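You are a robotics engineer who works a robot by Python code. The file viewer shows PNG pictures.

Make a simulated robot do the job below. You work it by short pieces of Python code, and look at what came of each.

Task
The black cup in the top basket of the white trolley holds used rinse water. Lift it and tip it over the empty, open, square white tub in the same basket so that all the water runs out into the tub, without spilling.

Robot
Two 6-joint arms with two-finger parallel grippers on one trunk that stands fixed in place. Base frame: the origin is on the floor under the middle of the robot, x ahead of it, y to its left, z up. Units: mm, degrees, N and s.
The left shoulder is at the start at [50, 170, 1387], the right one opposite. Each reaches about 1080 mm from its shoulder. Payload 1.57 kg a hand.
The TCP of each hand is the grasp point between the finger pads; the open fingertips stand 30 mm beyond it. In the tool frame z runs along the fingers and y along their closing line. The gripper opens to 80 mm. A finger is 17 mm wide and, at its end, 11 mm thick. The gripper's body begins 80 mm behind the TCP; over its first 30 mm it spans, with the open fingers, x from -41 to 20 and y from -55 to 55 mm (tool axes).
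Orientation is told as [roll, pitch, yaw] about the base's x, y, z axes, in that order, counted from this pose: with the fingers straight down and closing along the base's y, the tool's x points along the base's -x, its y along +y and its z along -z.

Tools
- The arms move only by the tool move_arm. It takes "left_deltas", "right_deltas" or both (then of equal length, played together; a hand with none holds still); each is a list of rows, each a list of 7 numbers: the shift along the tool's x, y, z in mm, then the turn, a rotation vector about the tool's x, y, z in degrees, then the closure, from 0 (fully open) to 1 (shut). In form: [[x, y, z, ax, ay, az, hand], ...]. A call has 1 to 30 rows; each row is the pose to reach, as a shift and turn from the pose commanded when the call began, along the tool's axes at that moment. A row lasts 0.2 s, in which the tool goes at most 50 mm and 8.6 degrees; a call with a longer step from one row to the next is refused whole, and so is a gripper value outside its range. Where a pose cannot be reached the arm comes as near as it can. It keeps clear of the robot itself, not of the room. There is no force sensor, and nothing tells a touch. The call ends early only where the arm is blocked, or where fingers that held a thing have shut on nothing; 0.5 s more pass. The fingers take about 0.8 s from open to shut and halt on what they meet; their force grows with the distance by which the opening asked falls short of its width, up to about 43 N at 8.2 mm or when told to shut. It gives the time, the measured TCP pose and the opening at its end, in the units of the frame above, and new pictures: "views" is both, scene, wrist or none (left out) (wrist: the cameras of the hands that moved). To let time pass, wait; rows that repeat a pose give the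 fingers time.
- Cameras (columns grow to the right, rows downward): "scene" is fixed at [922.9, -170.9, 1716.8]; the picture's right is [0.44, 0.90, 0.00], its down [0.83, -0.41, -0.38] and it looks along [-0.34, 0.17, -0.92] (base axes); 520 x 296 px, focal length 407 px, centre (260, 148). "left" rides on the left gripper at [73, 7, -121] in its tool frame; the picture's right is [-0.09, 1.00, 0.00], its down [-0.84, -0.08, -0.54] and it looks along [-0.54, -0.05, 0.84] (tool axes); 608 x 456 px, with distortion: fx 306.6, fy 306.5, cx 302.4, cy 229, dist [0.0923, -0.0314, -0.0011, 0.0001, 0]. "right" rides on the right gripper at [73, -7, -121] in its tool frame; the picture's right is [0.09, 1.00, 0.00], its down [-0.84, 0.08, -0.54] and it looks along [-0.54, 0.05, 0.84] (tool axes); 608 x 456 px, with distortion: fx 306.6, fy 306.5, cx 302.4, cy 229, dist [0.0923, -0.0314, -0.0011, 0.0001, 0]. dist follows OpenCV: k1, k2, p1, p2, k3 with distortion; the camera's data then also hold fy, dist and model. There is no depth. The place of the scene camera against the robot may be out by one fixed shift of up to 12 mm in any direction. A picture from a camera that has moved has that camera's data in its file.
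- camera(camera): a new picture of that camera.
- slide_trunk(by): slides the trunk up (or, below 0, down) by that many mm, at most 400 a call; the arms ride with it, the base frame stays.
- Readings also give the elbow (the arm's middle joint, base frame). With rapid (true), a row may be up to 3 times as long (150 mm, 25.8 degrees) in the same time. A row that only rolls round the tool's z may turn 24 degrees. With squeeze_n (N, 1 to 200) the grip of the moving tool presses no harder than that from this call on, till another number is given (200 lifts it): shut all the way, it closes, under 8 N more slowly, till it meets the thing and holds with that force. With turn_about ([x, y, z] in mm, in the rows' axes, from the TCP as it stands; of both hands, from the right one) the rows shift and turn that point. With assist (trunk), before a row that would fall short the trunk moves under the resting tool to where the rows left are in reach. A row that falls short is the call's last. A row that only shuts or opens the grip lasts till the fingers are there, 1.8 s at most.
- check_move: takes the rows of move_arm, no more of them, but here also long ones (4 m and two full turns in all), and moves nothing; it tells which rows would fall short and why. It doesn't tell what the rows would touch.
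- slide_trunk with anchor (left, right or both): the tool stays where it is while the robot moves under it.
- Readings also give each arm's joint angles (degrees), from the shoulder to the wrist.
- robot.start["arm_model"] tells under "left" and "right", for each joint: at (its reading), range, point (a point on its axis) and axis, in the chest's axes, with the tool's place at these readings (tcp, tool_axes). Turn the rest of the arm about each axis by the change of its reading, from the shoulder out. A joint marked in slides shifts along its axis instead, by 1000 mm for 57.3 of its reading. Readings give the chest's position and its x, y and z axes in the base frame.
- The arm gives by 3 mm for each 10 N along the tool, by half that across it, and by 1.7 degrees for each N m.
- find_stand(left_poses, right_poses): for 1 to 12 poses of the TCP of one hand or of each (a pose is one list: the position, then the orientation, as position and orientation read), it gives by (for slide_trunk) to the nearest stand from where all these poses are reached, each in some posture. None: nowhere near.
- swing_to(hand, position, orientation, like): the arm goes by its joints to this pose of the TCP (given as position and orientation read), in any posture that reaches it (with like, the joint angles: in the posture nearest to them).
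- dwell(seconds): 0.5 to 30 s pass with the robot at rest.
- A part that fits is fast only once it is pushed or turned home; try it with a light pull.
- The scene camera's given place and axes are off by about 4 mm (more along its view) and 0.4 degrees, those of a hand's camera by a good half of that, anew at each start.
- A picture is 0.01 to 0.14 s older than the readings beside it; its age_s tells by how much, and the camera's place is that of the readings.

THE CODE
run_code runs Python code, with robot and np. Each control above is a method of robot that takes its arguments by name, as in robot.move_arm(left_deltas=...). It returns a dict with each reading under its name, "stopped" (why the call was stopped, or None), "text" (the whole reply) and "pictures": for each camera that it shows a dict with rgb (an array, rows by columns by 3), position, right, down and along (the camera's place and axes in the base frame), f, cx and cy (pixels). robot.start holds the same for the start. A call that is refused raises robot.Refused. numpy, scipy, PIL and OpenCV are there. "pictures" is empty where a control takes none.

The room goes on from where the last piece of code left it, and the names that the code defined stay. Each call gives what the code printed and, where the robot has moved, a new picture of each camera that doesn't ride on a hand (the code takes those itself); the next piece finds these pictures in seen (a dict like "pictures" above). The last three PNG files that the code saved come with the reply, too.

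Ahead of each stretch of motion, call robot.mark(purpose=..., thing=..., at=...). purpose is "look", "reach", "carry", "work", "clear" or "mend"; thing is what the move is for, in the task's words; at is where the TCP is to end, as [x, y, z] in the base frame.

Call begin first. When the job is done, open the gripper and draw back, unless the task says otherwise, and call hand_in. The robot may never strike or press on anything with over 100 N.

Request:
begin()

```text
The code runs in /workdir/runs/start0.
time: 0.0
left_position: [793.5, 169.8, 1164.9]
left_orientation: [0.0, 0.1, 0.1]
left_grip_width: 80.0
left_joint angles: [0.0, 0.0, 8.6, 11.0, 0.0, -90.0, 0.0]
left_elbow: [692.9, 172.2, 1386.8]
right_position: [717.6, -322.5, 1165.1]
right_orientation: [0.1, 0.0, 0.0]
right_grip_width: 80.2
right_joint angles: [12.9, 0.0, 6.8, 9.5, 0.0, -90.0, -12.9]
right_elbow: [618.7, -302.4, 1387.5]
trunk travel left (down, up): [-892.0, 78.0]
chest position: [1.8, 0.1, 1386.7]
chest axes: [[1.0, 0.0, -0.0017], [0.0, 1.0, 0.0002], [0.0017, -0.0002, 1.0]]
at 0 s; pictures: scene
```

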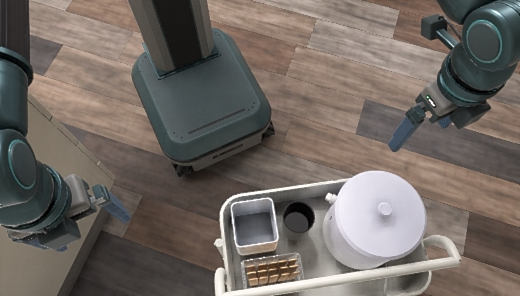

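```python
from PIL import Image
import cv2, json
print(robot.start.keys())
print(robot.start['arm_model'])
P={}
for c in ['scene','left','right']:
    r=robot.camera(camera=c)
    p=r['pictures'][c]; P[c]=p
    print(c,{k:v for k,v in p.items() if k!='rgb'})
    im=Image.fromarray(p['rgb'])
    if c=='scene':
        im=im.crop((190,150,480,296)).resize((290*5,146*5),Image.BICUBIC)
    else: im=im.resize((1216,912),Image.BICUBIC)
    im.save(c+'.png')
```

```text
dict_keys(['stopped', 'text', 'time', 'left_position', 'left_orientation', 'left_grip_width', 'left_joint angles', 'left_elbow', 'right_position', 'right_orientation', 'right_grip_width', 'right_joint angles', 'right_elbow', 'trunk travel left (down, up)', 'chest position', 'chest axes', 'pictures', 'arm_model'])
{'left': {'at': [0.0, 0.0, 8.57, 11.0, 0.0, -89.97, 0.0], 'range': [[-107.0, 107.0], [0.0, 0.0], [0.0, 14.0], [0.0, 14.0], [-164.0, 164.0], [-115.0, 115.0], [-172.0, 172.0]], 'point': [[47.9, 170.3, -109.2], [47.7, 170.3, 0.8], [477.3, 170.3, 1.5], [689.3, 170.3, 1.8], [689.3, 170.3, 1.8], [789.3, 170.3, 2.0], [789.5, 170.3, -63.0]], 'axis': [[-0.0017, 0.0002, 1.0], [0.0, 0.0, 0.0], [1.0, 0.0, 0.0017], [1.0, 0.0, 0.0017], [-1.0, 0.0, -0.0017], [0.0, -1.0, 0.0002], [-0.0022, 0.0002, 1.0]], 'slides': [False, False, True, True, False, False, False], 'tcp': [789.8, 170.3, -218.0], 'tool_axes': [[-1.0, 0.0, -0.0022], [0.0, 1.0, -0.0002], [0.0022, -0.0002, -1.0]]}, 'right': {'at': [12.94, 0.01, 6.76, 9.47, 0.0, -89.97, -12.94], 'range': [[-107.0, 107.0], [0.0, 0.0], [0.0, 14.0], [0.0, 14.0], [-164.0, 164.0], [-115.0, 115.0], [-172.0, 172.0]], 'point': [[47.9, -169.7, -109.2], [47.7, -169.7, 0.8], [435.5, -258.8, 1.5], [616.2, -300.3, 1.8], [616.2, -300.3, 1.8], [713.7, -322.7, 2.0], [713.8, -322.7, -63.0]],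 'axis': [[0.0017, -0.0002, -1.0], [0.0, 0.0, 0.0], [0.9746, -0.224, 0.0017], [0.9746, -0.224, 0.0017], [0.9746, -0.224, 0.0017], [-0.224, -0.9746, -0.0002], [0.0023, -0.0003, -1.0]], 'slides': [False, False, True, True, False, False, False], 'tcp': [714.1, -322.8, -218.0], 'tool_axes': [[-1.0, 0.0, -0.0023], [0.0, 1.0, -0.0003], [0.0023, -0.0003, -1.0]]}}
scene {'position': array([ 922.9, -170.9, 1716.8]), 'right': array([0.4385, 0.8987, 0.    ]), 'down': array([ 0.8303, -0.4052, -0.3826]), 'along': array([-0.3439,  0.1678, -0.9239]), 'f': 406.6, 'cx': 260.0, 'cy': 148.0, 'age_s': 0.104}
left {'position': array([ 721.8,  177.5, 1287.6]), 'right': array([ 0.0915,  0.9959, -0.0011]), 'down': array([ 0.8368, -0.0762,  0.5422]), 'along': array([ 0.5398, -0.0506, -0.8403]), 'f': 306.6, 'cx': 302.4, 'cy': 229.0, 'fy': 306.5, 'dist': array([ 0.0923, -0.0314, -0.0011,  0.0001,  0.    ]), 'model': 'radial', 'age_s': 0.043}
right {'position': array([ 647. , -330.1, 1286.4]), 'right': array([-9.190e-02,  9.958e-01, -5.000e-04]), 'down': array([0.8374, 0.0775, 0.5411]), 'along': array([ 0.5388,  0.0492, -0.8409]), 'f': 306.6, 'cx': 302.4, 'cy': 229.0, 'fy': 306.5, 'dist': array([ 0.0923, -0.0314, -0.0011,  0.0001,  0.    ]), 'model': 'radial', 'age_s': 0.036}
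at 0 s; pictures: scene.png, left.png, right.png
```

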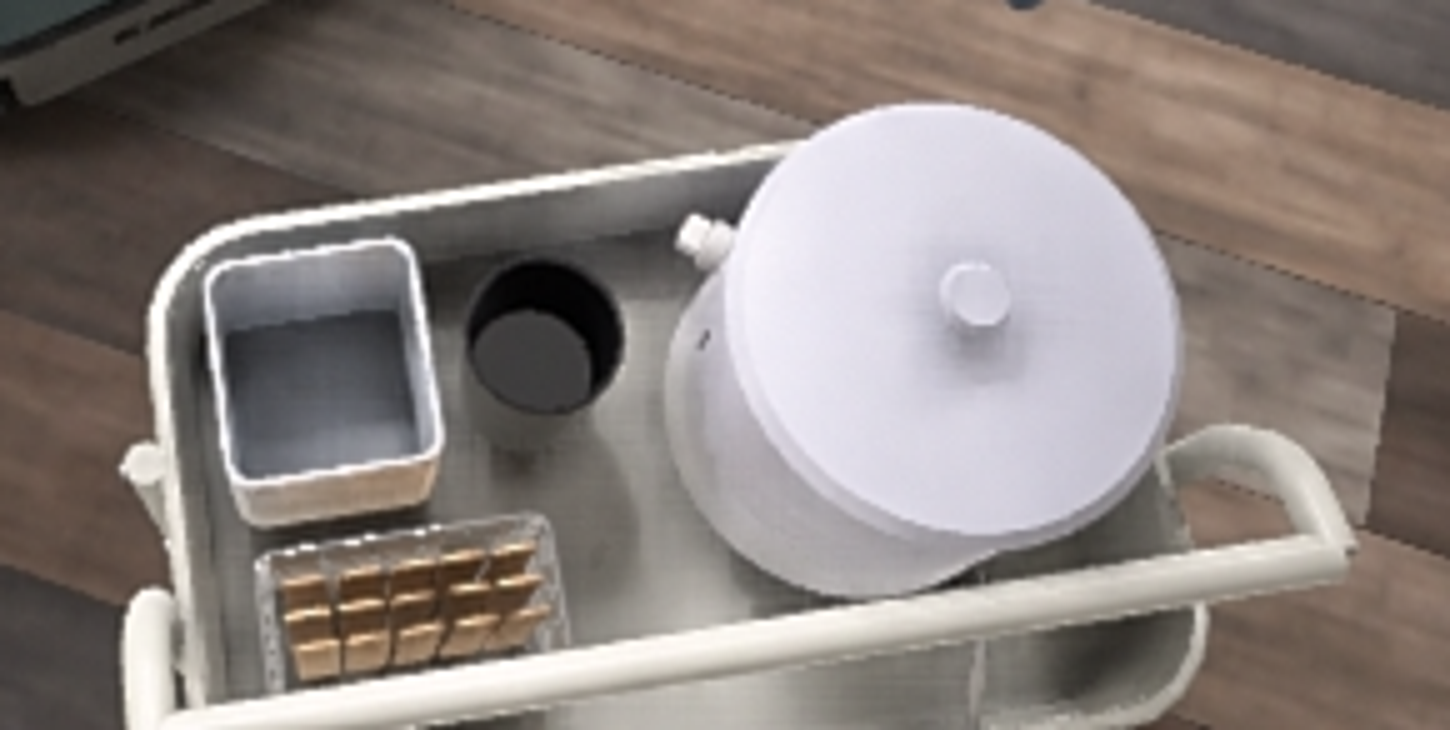

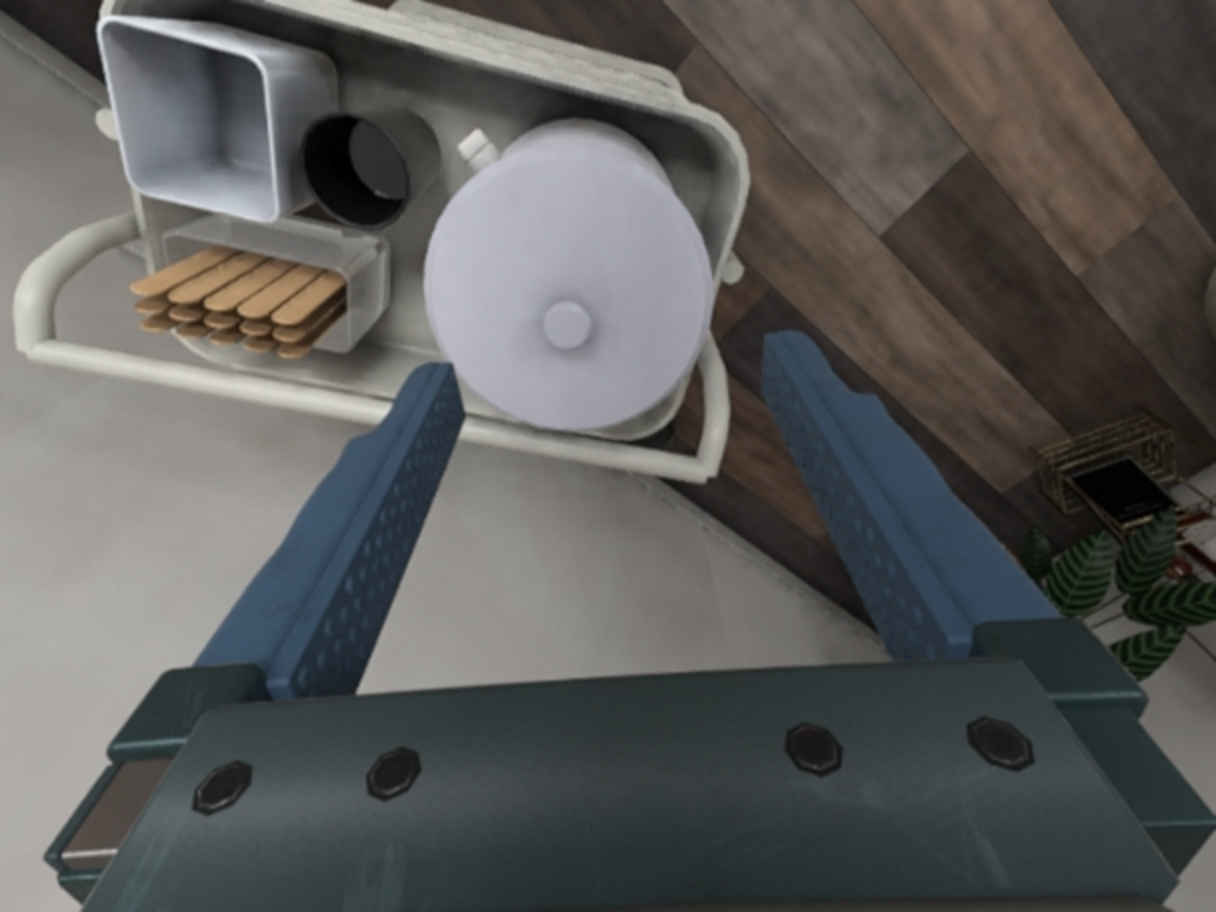

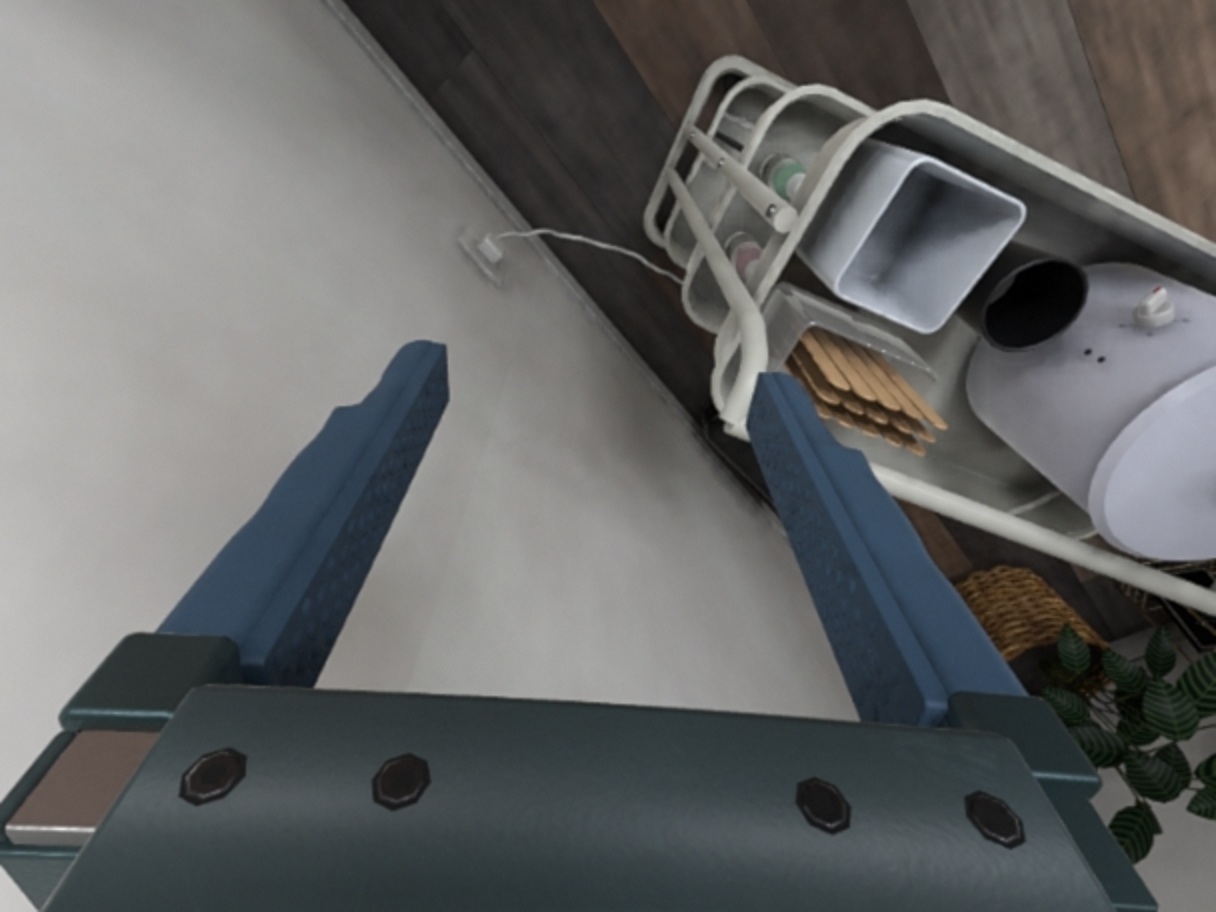

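```python
from PIL import ImageDraw
def ray(p,u,v):
    if 'dist' in p:
        K=np.array([[p['f'],0,p['cx']],[0,p['fy'],p['cy']],[0,0,1]])
        x,y=cv2.undistortPoints(np.array([[[u,v]]],float),K,np.array(p['dist']))[0,0]
    else:
        x,y=(u-p['cx'])/p['f'],(v-p['cy'])/p['f']
    d=np.array(p['right'])*x+np.array(p['down'])*y+np.array(p['along'])
    return np.array(p['position']),d/np.linalg.norm(d)
def proj(p,X):
    X=np.atleast_2d(X)-np.array(p['position'])
    x=X@np.array(p['right']);y=X@np.array(p['down']);z=X@np.array(p['along'])
    x=x/z;y=y/z
    if 'dist' in p:
        k1,k2,p1,p2,k3=p['dist'];r2=x*x+y*y
        f=1+k1*r2+k2*r2**2+k3*r2**3
        x,y=x*f+2*p1*x*y+p2*(r2+2*x*x),y*f+p1*(r2+2*y*y)+2*p2*x*y
        return np.stack([p['f']*x+p['cx'],p['fy']*y+p['cy']],1)
    return np.stack([p['f']*x+p['cx'],p['f']*y+p['cy']],1)
def tri(obs):
    A=np.zeros((3,3));b=np.zeros(3);R=[]
    for p,u,v in obs:
        o,d=ray(p,u,v);M=np.eye(3)-np.outer(d,d);A+=M;b+=M@o;R.append((o,M))
    X=np.linalg.solve(A,b)
    return X.round(1),[round(float(np.linalg.norm(M@(X-o))),1) for o,M in R]
def onz(p,u,v,z):
    o,d=ray(p,u,v);return o+d*(z-o[2])/d[2]
def crop(p,box,s,name,pts=None,gamma=1.0,grid=10):
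    a=p['rgb'].astype(float)/255
    a=(a**gamma*255).astype(np.uint8)
    im=Image.fromarray(a).crop(box).resize(((box[2]-box[0])*s,(box[3]-box[1])*s),Image.BICUBIC)
    d=ImageDraw.Draw(im)
    if grid:
        for u in range((box[0]//grid+1)*grid,box[2],grid):
            x=(u-box[0]+.5)*s; d.line([x,0,x,6],fill='yellow'); d.text((x-8,8),str(u),fill='yellow')
        for v in range((box[1]//grid+1)*grid,box[3],grid):
            y=(v-box[1]+.5)*s; d.line([0,y,6,y],fill='yellow'); d.text((8,y-5),str(v),fill='yellow')
    if pts is not None:
        for u,v in proj(p,pts):
            x=(u-box[0]+.5)*s;y=(v-box[1]+.5)*s
            d.ellipse([x-1.5,y-1.5,x+1.5,y+1.5],fill='red')
    im.save(name)
crop(P['scene'],(210,175,350,296),9,'scene.png',gamma=.7)
crop(P['left'],(40,0,260,190),6,'left.png',gamma=.7)
crop(P['right'],(370,40,608,240),5,'right.png',gamma=.7)
```

```text
at 0 s; pictures: scene.png, left.png, right.png
```

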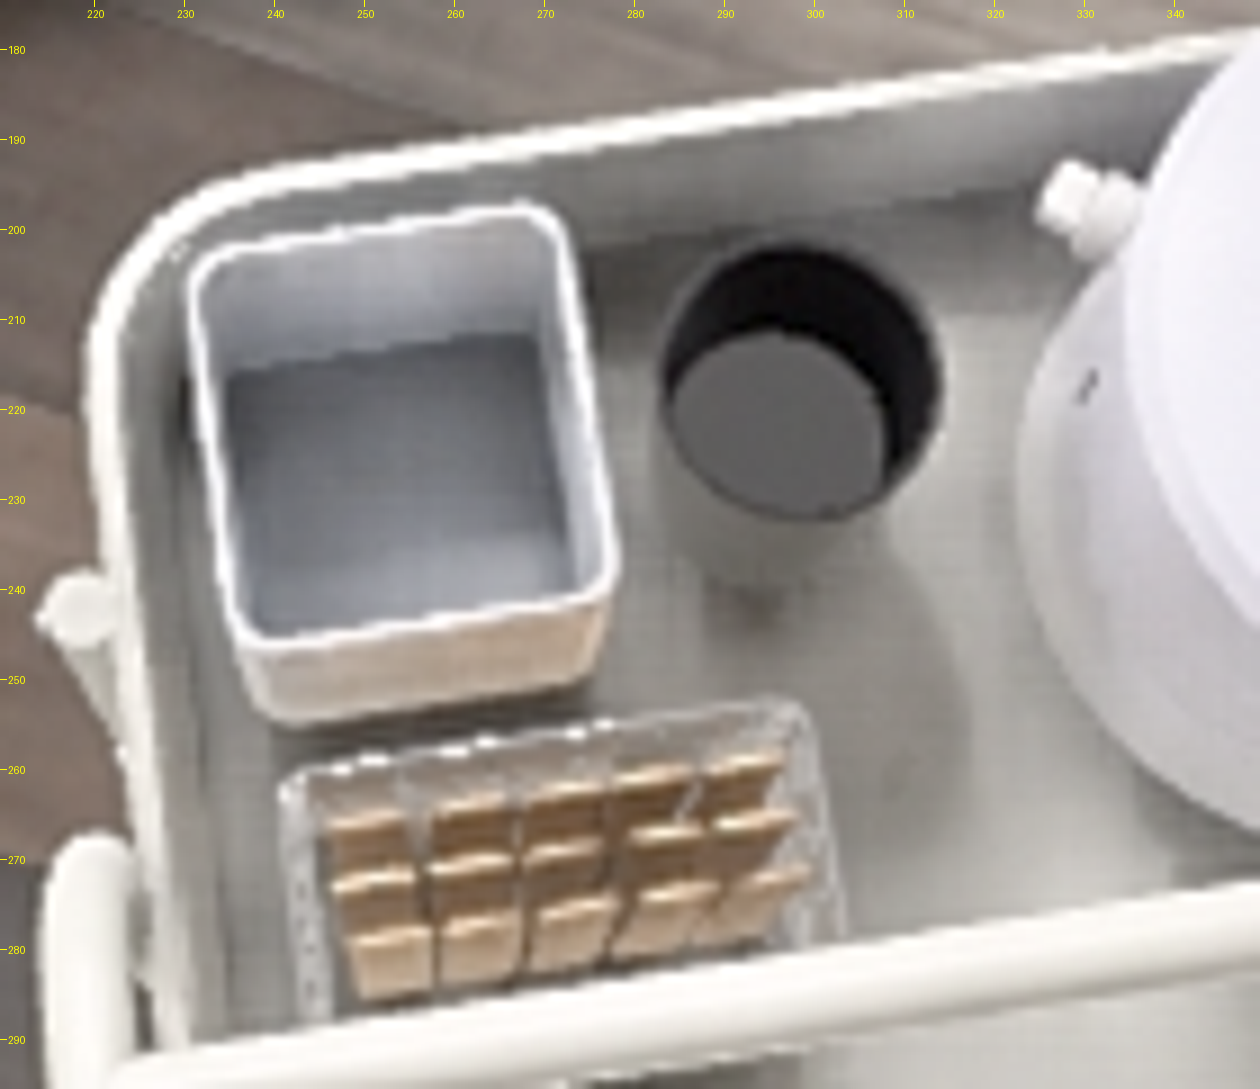

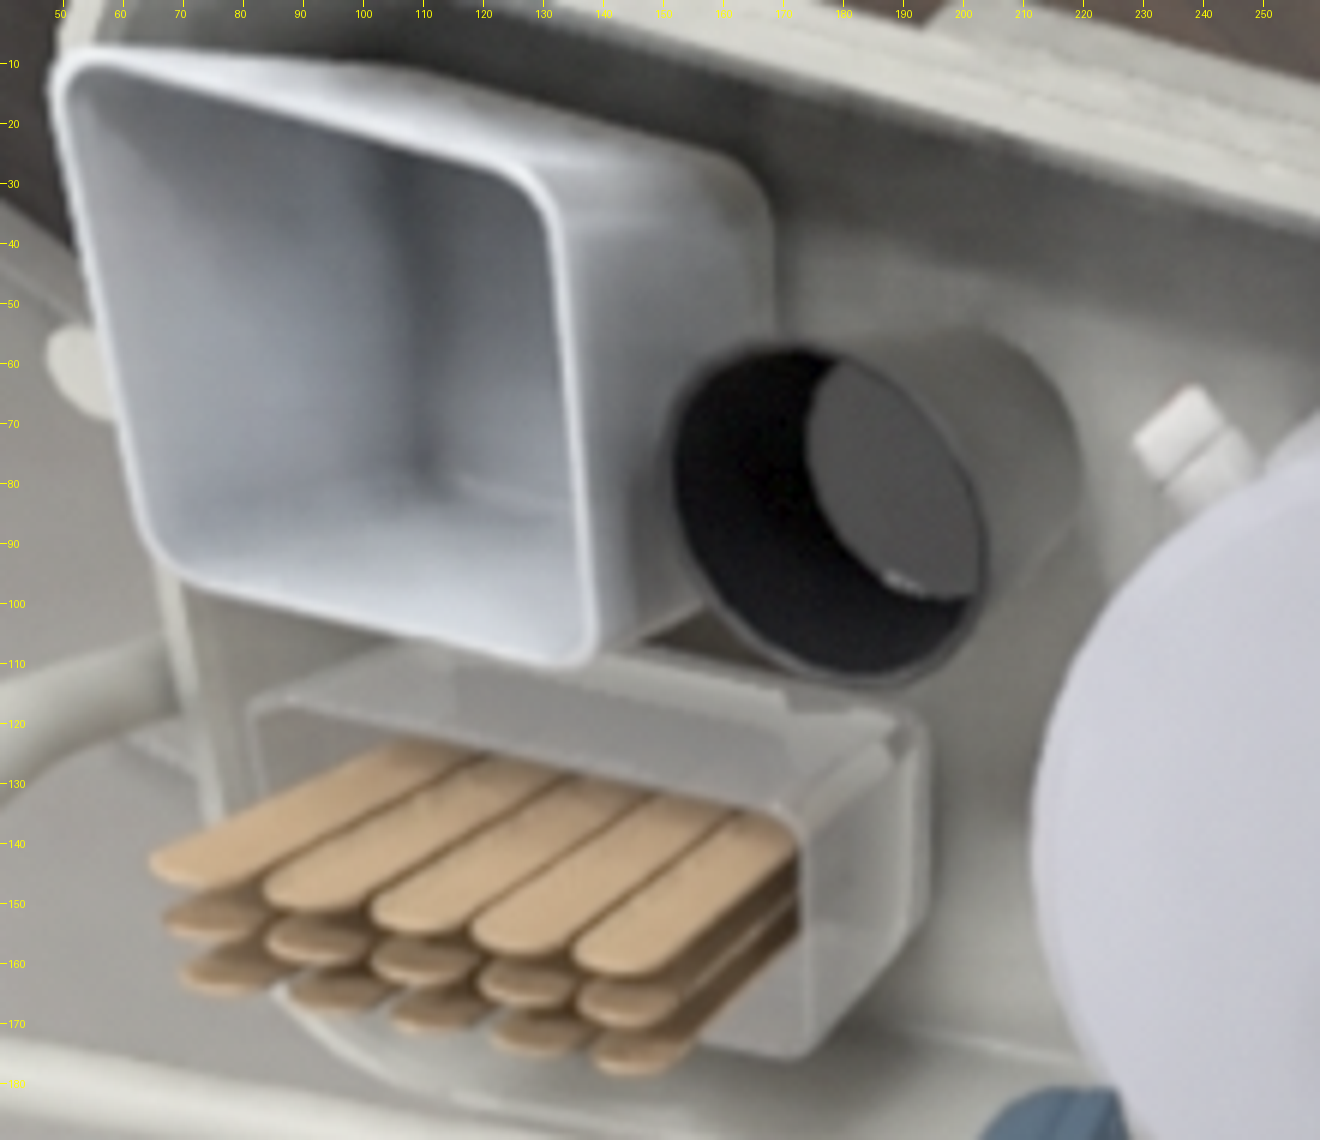

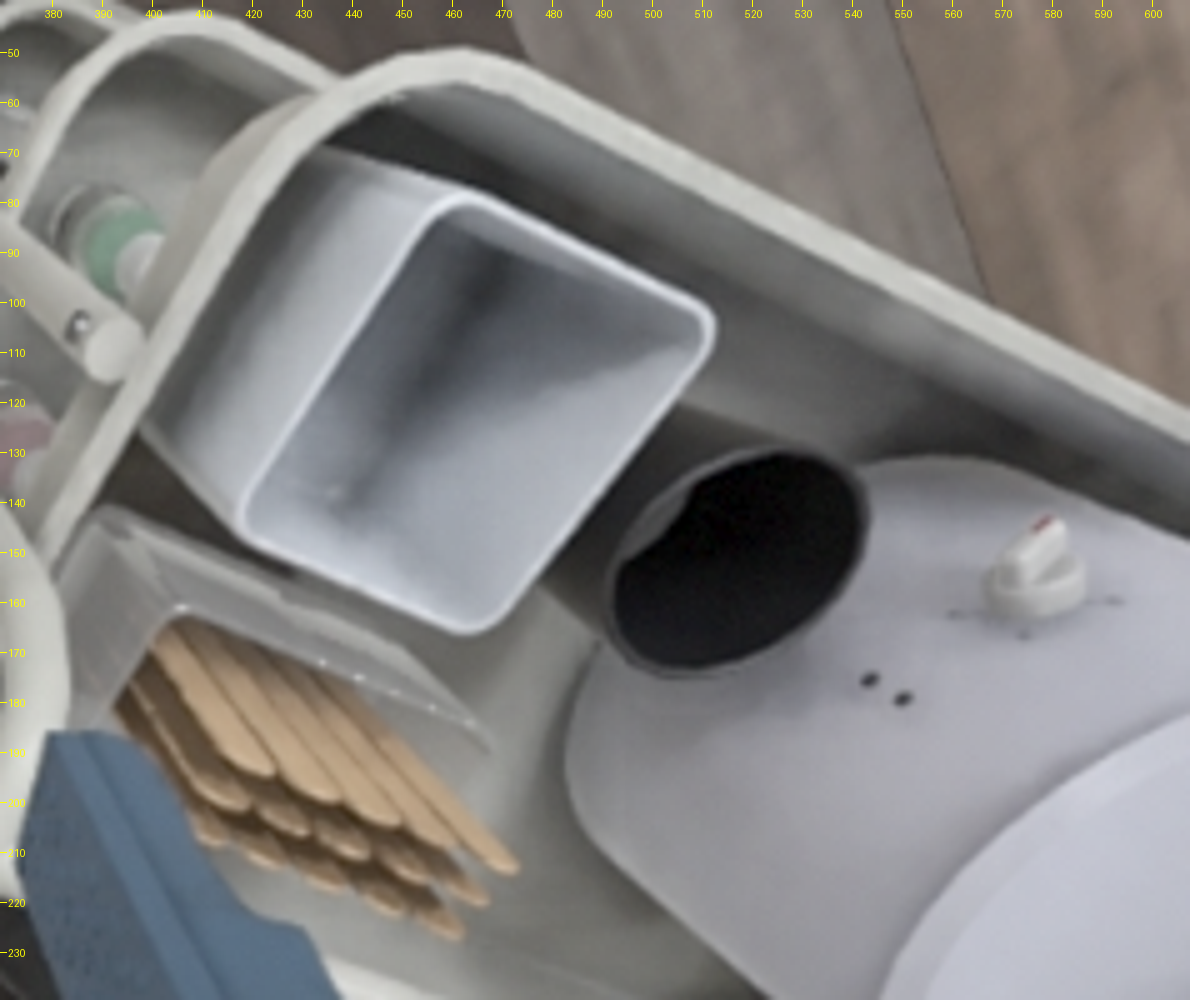

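```python
from scipy.optimize import least_squares
B={'scene':((210,175),9),'left':((40,0),6),'right':((370,40),5)}
def C(c,x,y):
    (a,b),s=B[c];return (P[c],x/s+a-.5,y/s+b-.5)
def fitcircle(obs,x0):
    def res(q):
        return [np.linalg.norm(onz(p,u,v,q[2])[:2]-q[:2])-q[3] for p,u,v in obs]
    r=least_squares(res,x0);return r.x.round(1),np.round(r.fun,1)
sc=[C('scene',*a) for a in [(800,241),(945,385),(810,523),(660,385),(700,280),(905,282),(905,482),(703,482)]]
le=[C('left',*a) for a in [(785,341),(668,465),(875,688),(990,560),(700,377),(720,615),(960,650),(935,415)]]
ri=[C('right',*a) for a in [(785,447),(871,515),(690,680),(605,605),(680,480),(800,632),(850,470),(625,655)]]
print('cup all',fitcircle(sc+le+ri,[780,0,950,35]))
print('cup lr',fitcircle(le+ri,[780,0,950,35]))
print('cup sl',fitcircle(le+sc,[780,0,950,35]))
ws=[C('scene',*a) for a in [(775,330),(885,435),(700,358),(850,360),(675,395)]]
wl=[C('left',*a) for a in [(805,440),(820,380),(840,535),(900,587),(960,599)]]
wr=[C('right',*a) for a in [(690,495),(660,535),(625,560)]]
print('water',fitcircle(ws+wl+wr,[780,0,900,30]))
T={'near-right':[('scene',205,262),('left',70,62),('right',455,197)],
'near-left':[('scene',548,215),('left',537,185),('right',708,318)],
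'far-left':[('scene',605,587),('left',585,655),('right',475,628)],
'far-right':[('scene',247,638),('left',165,562),('right',243,527)]}
for k,v in T.items(): print(k,tri([C(*a) for a in v]),tri([C(*a) for a in v[1:]]))
print('post',tri([C('scene',80,608),C('left',90,370),C('right',112,350)]))
print('stick1',tri([C('scene',365,822),C('left',195,872),C('right',255,770)]))
print('stick5',tri([C('scene',745,765),C('left',620,965),C('right',505,868)]))
print('knob',tri([C('scene',1050,185),C('left',1165,408),C('right',1043,523)]))
def F(c,x,y): return (P[c],x/2-.5,y/2-.5)
def S(x,y): return (P['scene'],x/5+190-.5,y/5+150-.5)
lid=[S(*a) for a in [(930,103),(1178,330),(975,535),(740,300),(800,150),(1110,175),(1130,470)]]+[F('left',*a) for a in [(426,280),(565,430),(710,290),(470,385),(670,385)]]+[F('right',*a) for a in [(1103,510),(1130,440),(1200,385),(1160,558)]]
print('lid',fitcircle(lid,[780,150,1000,80]))
print('lidknob',tri([S(978,293),F('left',567,325)]))
print('bar L',tri([S(1335,555),F('left',708,470)]))
print('bar R',tri([S(160,735),F('left',35,345),F('right',735,425)]))
```

```text
cup all (array([7.774e+02, 2.000e-01, 8.245e+02, 3.520e+01]), array([-1.2, -4.1,  1.5,  4.1,  2.1, -2.9, -2. ,  4.3,  1.1, -2.7, -1.7,
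        1.8, -0.7, -2.6,  0.5,  2.9, -2.3,  1.8,  2.8, -1.9, -2.2,  1.9,
       -0.3, -0.1]))
cup lr (array([ 815.3,  -96. , 1287. ,  288.8]), array([ 0., -0., -0.,  0., -0., -0.,  0.,  0., -0.,  0.,  0., -0., -0.,
        0., -0.,  0.]))
cup sl (array([776.2,  -1.5, 814.2,  35.7]), array([-1.1, -1.4,  0.9,  0.6, -1.3,  0.8,  1.2,  0.1,  0.6, -1.3, -0.8,
        1. ,  1.2,  0.6, -1.7,  0.7]))
water (array([781.4,  -8.3, 825.9,  24.5]), array([ -5.7,  -1.7,   1.4,  -7.3,   5.4,   0.2,  13.1, -11.2,  -0.1,
        13.2,   1. ,  -5.9,  -2.4]))
near-right (array([ 686.6, -119.8,  825.8]), [4.6, 2.5, 3.1]) (array([ 687.3, -116.8,  826. ]), [1.0, 1.0])
near-left (array([711.9, -38.4, 822.8]), [3.2, 1.8, 2.0]) (array([712.2, -36.4, 823.2]), [0.7, 0.7])
far-left (array([801. , -66.4, 822.7]), [4.2, 3.0, 3.3]) (array([801.5, -63.7, 823. ]), [2.1, 2.1])
far-right (array([ 774.9, -148.4,  826.4]), [5.2, 3.0, 3.8]) (array([ 775.4, -145. ,  826.9]), [1.6, 1.6])
post (array([ 739.9, -183. ,  769.8]), [4.8, 2.6, 3.5])
stick1 (array([ 830.9, -142.4,  873.1]), [5.5, 3.5, 4.2])
stick5 (array([857.1, -59.8, 873.6]), [6.2, 3.7, 4.1])
knob (array([759.8,  80. , 823.6]), [4.3, 2.4, 2.5])
lid (array([853.3, 139.3, 905. ,  88.2]), array([-1. , -2.1,  2.8,  2.5,  1.8, -1. , -0.5, -0.6, -0.6,  3.4, -2.9,
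       -1.4,  0.2, -0.6, -2.3,  2.3]))
lidknob (array([854. , 140.2, 925.4]), [1.1, 1.1])
bar L (array([1003.9,  232.2,  874.1]), [2.1, 2.1])
bar R (array([ 858.8, -217.5,  889. ]), [4.2, 4.3, 4.5])
at 0 s; pictures: none, as the robot has not moved
```

```python
print('cup lr',fitcircle(le+ri,[777,0,824,35]))
print('water lr',fitcircle(wl+wr,[777,0,770,30]))
# scene shift
pts=[[C(*a) for a in v] for v in T.values()]+[[C('scene',80,608),C('left',90,370),C('right',112,350)],[C('scene',1050,185),C('left',1165,408),C('right',1043,523)],[C('scene',745,765),C('left',620,965),C('right',505,868)]]
for o in pts:
    X,_=tri(o[1:]); print(X, (X-onz(*o[0],X[2])).round(1))
```

```text
cup lr (array([777.7,   2.4, 824.6,  35. ]), array([ 1.4, -0.4, -1.9, -0.3,  0.9, -0.6, -1. ,  1.4, -1.7,  0. ,  2.3,
        0.2, -0.1, -0. , -1.2,  0.9]))
water lr (array([775.6,   2.4, 749. ,  29.6]), array([ 0.2,  0.4, -0.5, -0.2, -0.2, -0.9,  0.1,  1.1]))
[ 687.3 -116.8  826. ] [ 1.9  7.5 -0. ]
[712.2 -36.4 823.2] [0.7 5.2 0. ]
[801.5 -63.7 823. ] [1.2 6.9 0. ]
[ 775.4 -145.   826.9] [1.4 8.6 0. ]
[ 740.4 -180.   770.4] [1.4 7.6 0. ]
[759.8  82.6 824.5] [-0.5  7.3  0. ]
[857.6 -55.8 874.2] [ 1.4 10.2  0. ]
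at 0 s; pictures: none, as the robot has not moved
```

```python
P['scene']=dict(P['scene']); P['scene']['position']=np.array([922.9+1.2,-170.9+7.3,1716.8])
sc=[C('scene',*a) for a in [(800,241),(945,385),(810,523),(660,385),(700,280),(905,282),(905,482),(703,482)]]
ws=[C('scene',*a) for a in [(775,330),(885,435),(700,358),(850,360),(675,395)]]
print('cup',fitcircle(sc+le+ri,[777,0,824,35]))
print('water',fitcircle(ws+wl+wr,[777,0,750,30]))
def circ(c,r,n=48):
    t=np.linspace(0,2*np.pi,n,endpoint=False);return np.stack([c[0]+r*np.cos(t),c[1]+r*np.sin(t),np.full(n,c[2])],1)
# cup bottom
for z in [700,710,720,730,740]:
    print(z,[round(np.linalg.norm(onz(*C('left',*a),z)[:2]-[777,2.5]),1) for a in [(1000,338),(1060,400),(1082,470),(1070,530)]])
print('tub bottom far-right',tri([C('scene',272,716),C('right',140,425)]))
# basket near rim
for z in [760,770,780,790,800]:
    print(z,[onz(*o,z).round(0)[:2] for o in [C('scene',400,165),C('scene',1100,65),C('left',800,30),C('left',1300,195),C('right',600,115),C('right',1150,410)]])
pts=np.vstack([circ([777.3,2.8,824],35),circ([776.5,2.5,749],29.6),circ([777,2.5,720],30)])
crop(P['scene'],(265,190,330,255),14,'scene.png',pts,gamma=.7)
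crop(P['left'],(140,40,240,125),10,'left.png',pts,gamma=.7)
crop(P['right'],(460,100,560,190),10,'right.png',pts,gamma=.7)
```

```text
cup (array([777.7,   2.7, 824.5,  35.1]), array([ 0. ,  0.5,  0.1, -0.5, -0.3,  1.4,  0.1,  0.1,  1.4, -0.2, -2. ,
       -0.7,  1. , -0.5, -1.3,  1.1, -1.7, -0.3,  2.1,  0.4,  0.1, -0.4,
       -1.4,  0.9]))
water (array([776.1,   2.7, 748.9,  29.4]), array([ 0. ,  0.5, -0.7,  0.7, -1.2,  0.9,  1.2, -0.2, -0.3, -0.5, -1. ,
       -0.2,  0.7]))
700 [np.float64(30.4), np.float64(28.7), np.float64(28.5), np.float64(28.9)]
710 [np.float64(32.1), np.float64(31.3), np.float64(30.8), np.float64(30.0)]
720 [np.float64(34.0), np.float64(33.9), np.float64(33.1), np.float64(31.3)]
730 [np.float64(36.0), np.float64(36.5), np.float64(35.5), np.float64(32.9)]
740 [np.float64(38.1), np.float64(39.2), np.float64(38.0), np.float64(34.6)]
tub bottom far-right (array([ 777.2, -146.3,  710.4]), [0.3, 0.3])
760 [array([668., -55.]), array([726., 129.]), array([687.,   5.]), array([725., 111.]), array([671., -53.]), array([739., 152.])]
770 [array([670., -56.]), array([728., 126.]), array([687.,   8.]), array([725., 112.]), array([670., -59.]), array([737., 143.])]
780 [array([673., -57.]), array([730., 123.]), array([688.,  11.]), array([725., 113.]), array([670., -64.]), array([736., 134.])]
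790 [array([676., -58.]), array([732., 120.]), array([689.,  15.]), array([725., 115.]), array([669., -69.]), array([734., 124.])]
800 [array([678., -59.]), array([734., 117.]), array([689.,  18.]), array([724., 116.]), array([669., -74.]), array([732., 115.])]
at 0 s; pictures: scene.png, left.png, right.png
```

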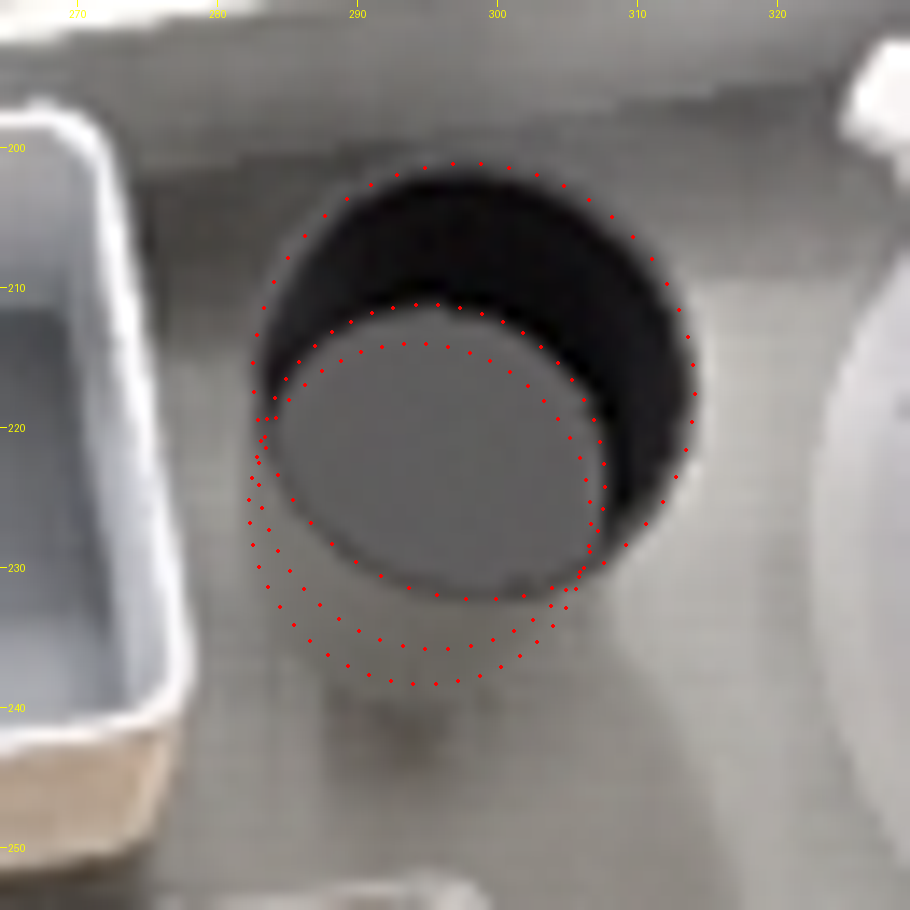

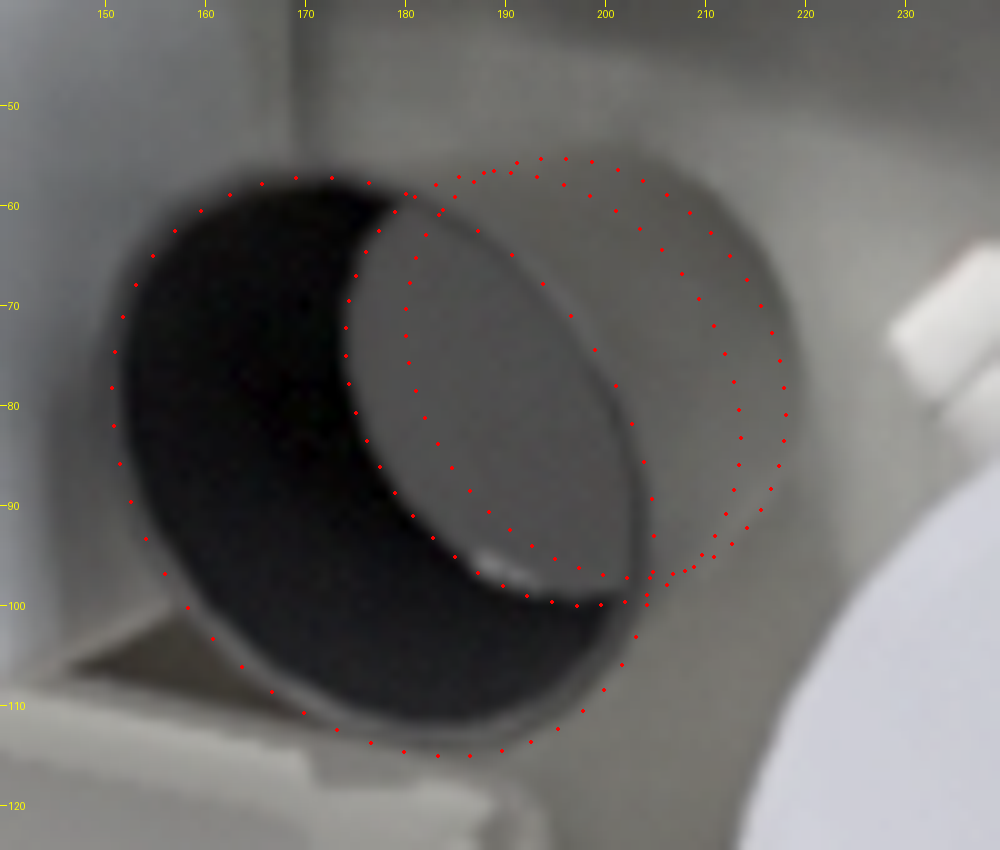

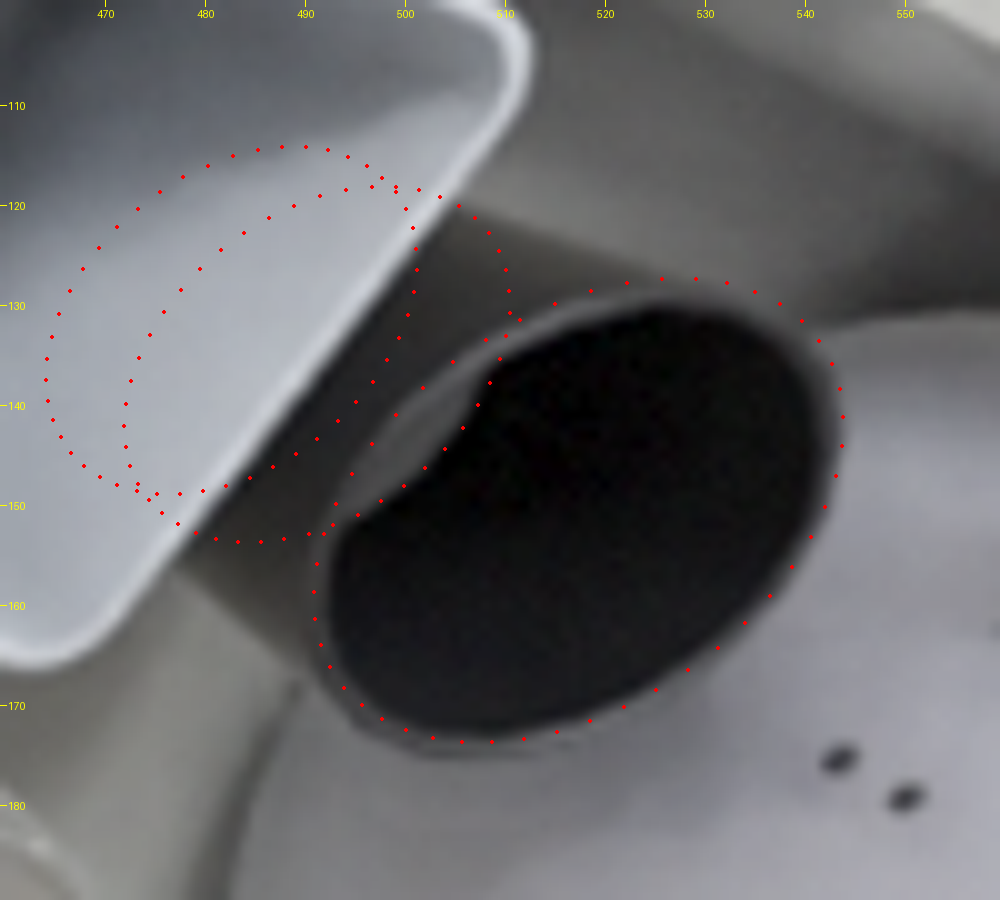

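```python
for a in [(345,5),(530,228),(770,510)]: print('baseboard R',onz(*F('right',*a),0).round(0))
for a in [(30,10),(670,485),(870,625)]: print('baseboard L',onz(*F('left',*a),0).round(0))
for a in [(30,95),(112,180),(100,240),(70,295)]: print('beige',[onz(P['scene'],*a,z).round(0) for z in (0,400,700)])
for dz in [10,30,60,100,300]:
    print(dz,robot.check_move(left_deltas=[[0,0,dz,0,0,0,0]])['text'])
print(robot.find_stand(left_poses=[[777,3,795,0,-60,-17]])['text'])
Image.fromarray(P['scene']['rgb']).resize((1560,888),Image.BICUBIC).save('scene.png')
crop(P['left'],(60,150,580,400),3,'left.png',gamma=.7,grid=20)
```

```text
baseboard R [ 632. -761.    0.]
baseboard R [ 942. -455.    0.]
baseboard R [1590.  188.    0.]
baseboard L [ 601. -753.    0.]
baseboard L [1643.  257.    0.]
baseboard L [2202.  824.    0.]
beige [array([-451., -729.,    0.]), array([-131., -597.,  400.]), array([ 110., -498.,  700.])]
beige [array([ 136., -508.,    0.]), array([ 319., -428.,  400.]), array([ 457., -367.,  700.])]
beige [array([ 366., -635.,    0.]), array([ 496., -525.,  400.]), array([ 593., -443.,  700.])]
beige [array([ 522., -808.,    0.]), array([ 616., -658.,  400.]), array([ 686., -545.,  700.])]
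10 left hand would fall short: row 1 (row 1: the arm can't take that pose from this posture; short by 10.0 mm and 0.0 degrees; no clear posture reaches the last pose from here; with assist the robot looks for a place from which the rows are in reach)
30 left hand would fall short: row 1 (row 1: the arm can't take that pose from this posture; short by 30.0 mm and 0.0 degrees; no clear posture reaches the last pose from here; with assist the robot looks for a place from which the rows are in reach)
60 left hand would fall short: row 1 (row 1: the arm can't take that pose from this posture; short by 60.0 mm and 0.0 degrees; no clear posture reaches the last pose from here; with assist the robot looks for a place from which the rows are in reach)
100 left hand would fall short: row 1 (row 1: the arm can't take that pose from this posture; short by 100.0 mm and 0.0 degrees; the last pose is in reach with the trunk moved by -100.0 mm; with assist the robot looks for a place from which the rows are in reach)
300 left hand would fall short: row 1 (row 1: the arm can't take that pose from this posture; short by 300.0 mm and 0.0 degrees; the last pose is in reach with the trunk moved by -300.0 mm; with assist the robot looks for a place from which the rows are in reach)
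by: None
at 0 s; pictures: scene, scene.png, left.png
```

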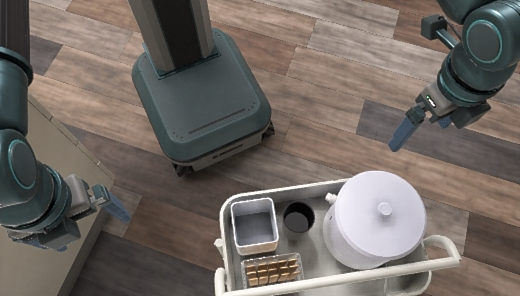

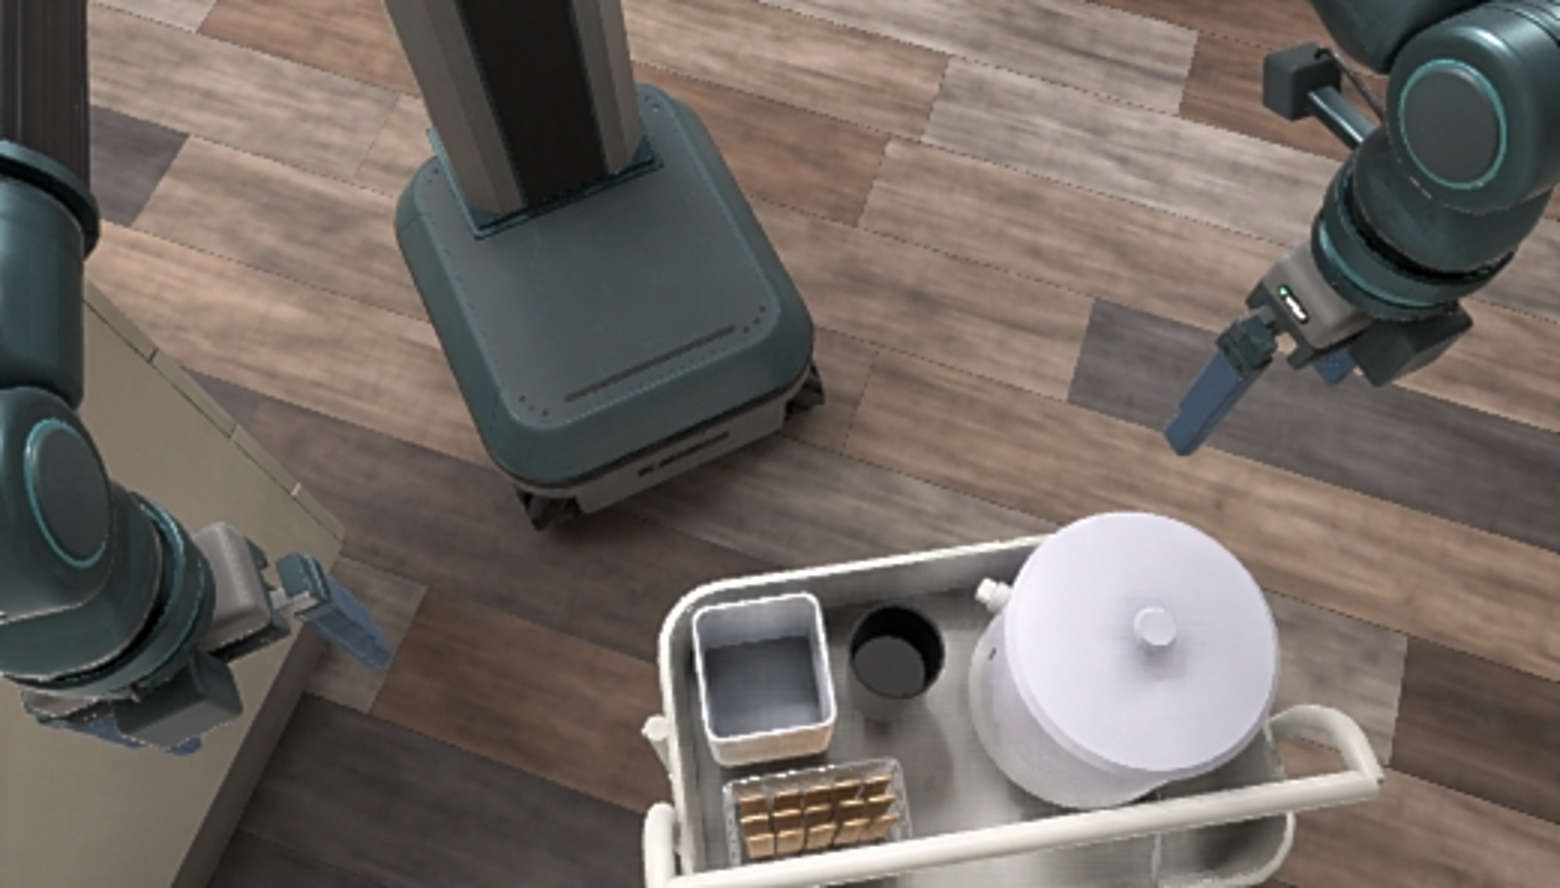

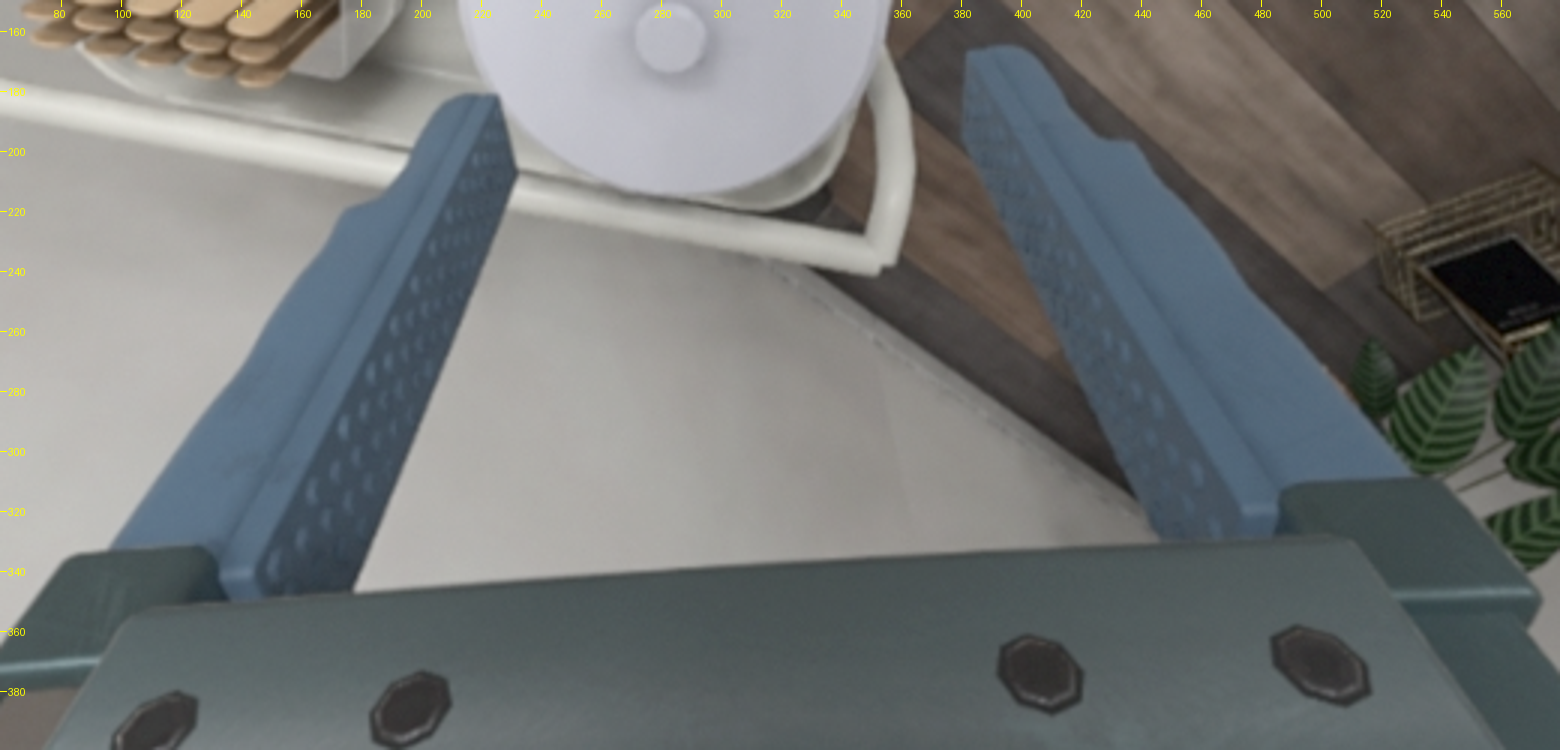

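```python
from scipy.spatial.transform import Rotation as Rot
R0=np.diag([-1.,1,-1])
def Rof(o): return Rot.from_euler('xyz',o,degrees=True).as_matrix()@R0
st=robot.start
Rl=Rof(st['left_orientation']);pl=np.array(st['left_position'])
print('cam in tool',Rl.T@(P['left']['position']-pl),Rl.T@P['left']['right'],Rl.T@P['left']['down'],Rl.T@P['left']['along'])
def ontoolx(x,y,tx):
    o,d=ray(P['left'],x/3+60-.5,y/3+150-.5);o=Rl.T@(o-pl);d=Rl.T@d
    return (o+d*(tx-o[0])/d[0]).round(1)
for a in [(497,96),(455,97),(430,120),(408,170),(345,210),(290,290),(240,370),(180,450),(112,548),(255,565)]: print('R finger',ontoolx(*a,8.5))
print('tip lower',ontoolx(517,172,-8.5),ontoolx(963,135,-8.5))
for a in [(967,52),(1025,47),(1060,95),(1135,143),(1215,240),(1320,370),(1408,475),(1243,502)]: print('L finger',ontoolx(*a,8.5))
ang=np.radians(-17.3); N=np.array([np.cos(ang),np.sin(ang),0]);U=np.array([-np.sin(ang),np.cos(ang),0]);Z=np.array([0,0,1.])
cup=np.array([777.7,2.7,0])
def nu(X): X=np.array(X)-cup; return np.round([X@N,X@U,X[2]],1)
for o in [C('scene',573,250),C('scene',619,550),C('left',563,240),C('left',599,620),C('right',708,362),C('right',512,615)]: print('tub left edge',nu(onz(*o,824.5)))
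for o in [C('scene',187,300),C('scene',226,610),C('scene',260,236),C('scene',490,203),C('scene',310,648),C('scene',560,610)]: print('tub other',nu(onz(*o,824.5)))
for o in [C('scene',400,165),C('scene',1100,65),C('right',600,115),C('right',1150,410),C('left',800,50),C('left',1300,195)]: print('basket rim',[nu(onz(*o,z)) for z in (760,780,800)])
print(nu([759.8,82.6,824.5]),nu([857.6,-55.8,874.2]),nu([740,-180,770]))
print('box corner',nu(tri([C('scene',800,702),C('left',800,815),C('right',487,738)])[0]))
```

```text
cam in tool [  71.90049437    7.82512832 -122.57469672] [-9.32398110e-02  9.95738786e-01  9.37267341e-04] [-0.83571814 -0.07766037 -0.54365943] [-0.54117664 -0.05154205  0.83935675]
R finger [  8.5 -39.1  27.6]
R finger [  8.5 -46.8  28.7]
R finger [  8.5 -48.8  19.7]
R finger [  8.5 -47.3   1.9]
R finger [  8.5 -53.1  -9. ]
R finger [  8.5 -53.1 -28.2]
R finger [  8.5 -52.4 -43.3]
R finger [  8.5 -52.9 -55.1]
R finger [  8.5 -52.8 -66.8]
R finger [  8.5 -38.9 -69.9]
tip lower [ -8.5 -40.1  31. ] [-8.5 43.5 31. ]
L finger [ 8.5 42.8 28.8]
L finger [ 8.5 52.5 28.5]
L finger [ 8.5 52.5  8.7]
L finger [ 8.5 57.5 -8.3]
L finger [  8.5  57.5 -32.6]
L finger [  8.5  57.3 -54.8]
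L finger [  8.5  57.3 -67.6]
L finger [  8.5  43.8 -69.7]
tub left edge [-40.9 -50.  824.5]
tub left edge [ 34.4 -51.2 824.5]
tub left edge [-43.2 -52.2 824.5]
tub left edge [ 31.2 -52.  824.5]
tub left edge [-41.3 -49.1 824.5]
tub left edge [ 36.9 -49.2 824.5]
tub other [ -42.8 -147.   824.5]
tub other [  34.2 -147.2  824.5]
tub other [ -56.3 -126.9  824.5]
tub other [-56.  -68.7 824.5]
tub other [  46.2 -128.4  824.5]
tub other [ 46.4 -67.7 824.5]
basket rim [array([-87.9, -87.7, 760. ]), array([-82.1, -88.3, 780. ]), array([-76.3, -88.9, 800. ])]
basket rim [array([-86.9, 105.7, 760. ]), array([-81.1, 101.1, 780. ]), array([-75.4,  96.5, 800. ])]
basket rim [array([-85.4, -85.2, 760. ]), array([-83.1, -95.5, 780. ]), array([ -80.9, -105.9,  800. ])]
basket rim [array([-81.2, 131. , 760. ]), array([-79.1, 112.5, 780. ]), array([-77. ,  93.9, 800. ])]
basket rim [array([-83.9, -25.3, 760. ]), array([-84.8, -18.6, 780. ]), array([-85.6, -12. , 800. ])]
basket rim [array([-82.8,  87.6, 760. ]), array([-83.6,  89.9, 780. ]), array([-84.5,  92.3, 800. ])]
[-40.9  71.  824.5] [ 93.7 -32.1 874.2] [  18.3 -185.6  770. ]
box corner [ 74.9 -14.5 805.6]
at 0 s; pictures: none, as the robot has not moved
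```

```python
for o in [[C('scene',1036,210),C('left',1132,438)],[C('scene',1070,160),C('left',1195,385)],[C('scene',1036,210),C('left',1132,438),C('right',1005,560)],[C('scene',1070,160),C('left',1195,385),C('right',1055,518)],[C('scene',1085,258),C('left',1185,512),C('right',985,590)]]:
    X,e=tri(o);print(nu(X),e)
crop(P['scene'],(310,180,350,220),20,'scene.png',gamma=1)
crop(P['left'],(215,50,265,100),16,'left.png',gamma=1)
crop(P['right'],(550,130,600,180),16,'right.png',gamma=1)
```

```text
[-33.6  65.4 826.8] [1.0, 1.0]
[-46.1  77.4 822.8] [1.1, 1.1]
[-31.7  65.4 829.2] [0.6, 3.0, 3.4]
[-45.   77.3 820.7] [1.6, 1.8, 2.3]
[-20.3  76.5 820.2] [0.5, 0.9, 1.0]
at 0 s; pictures: scene.png, left.png, right.png
```

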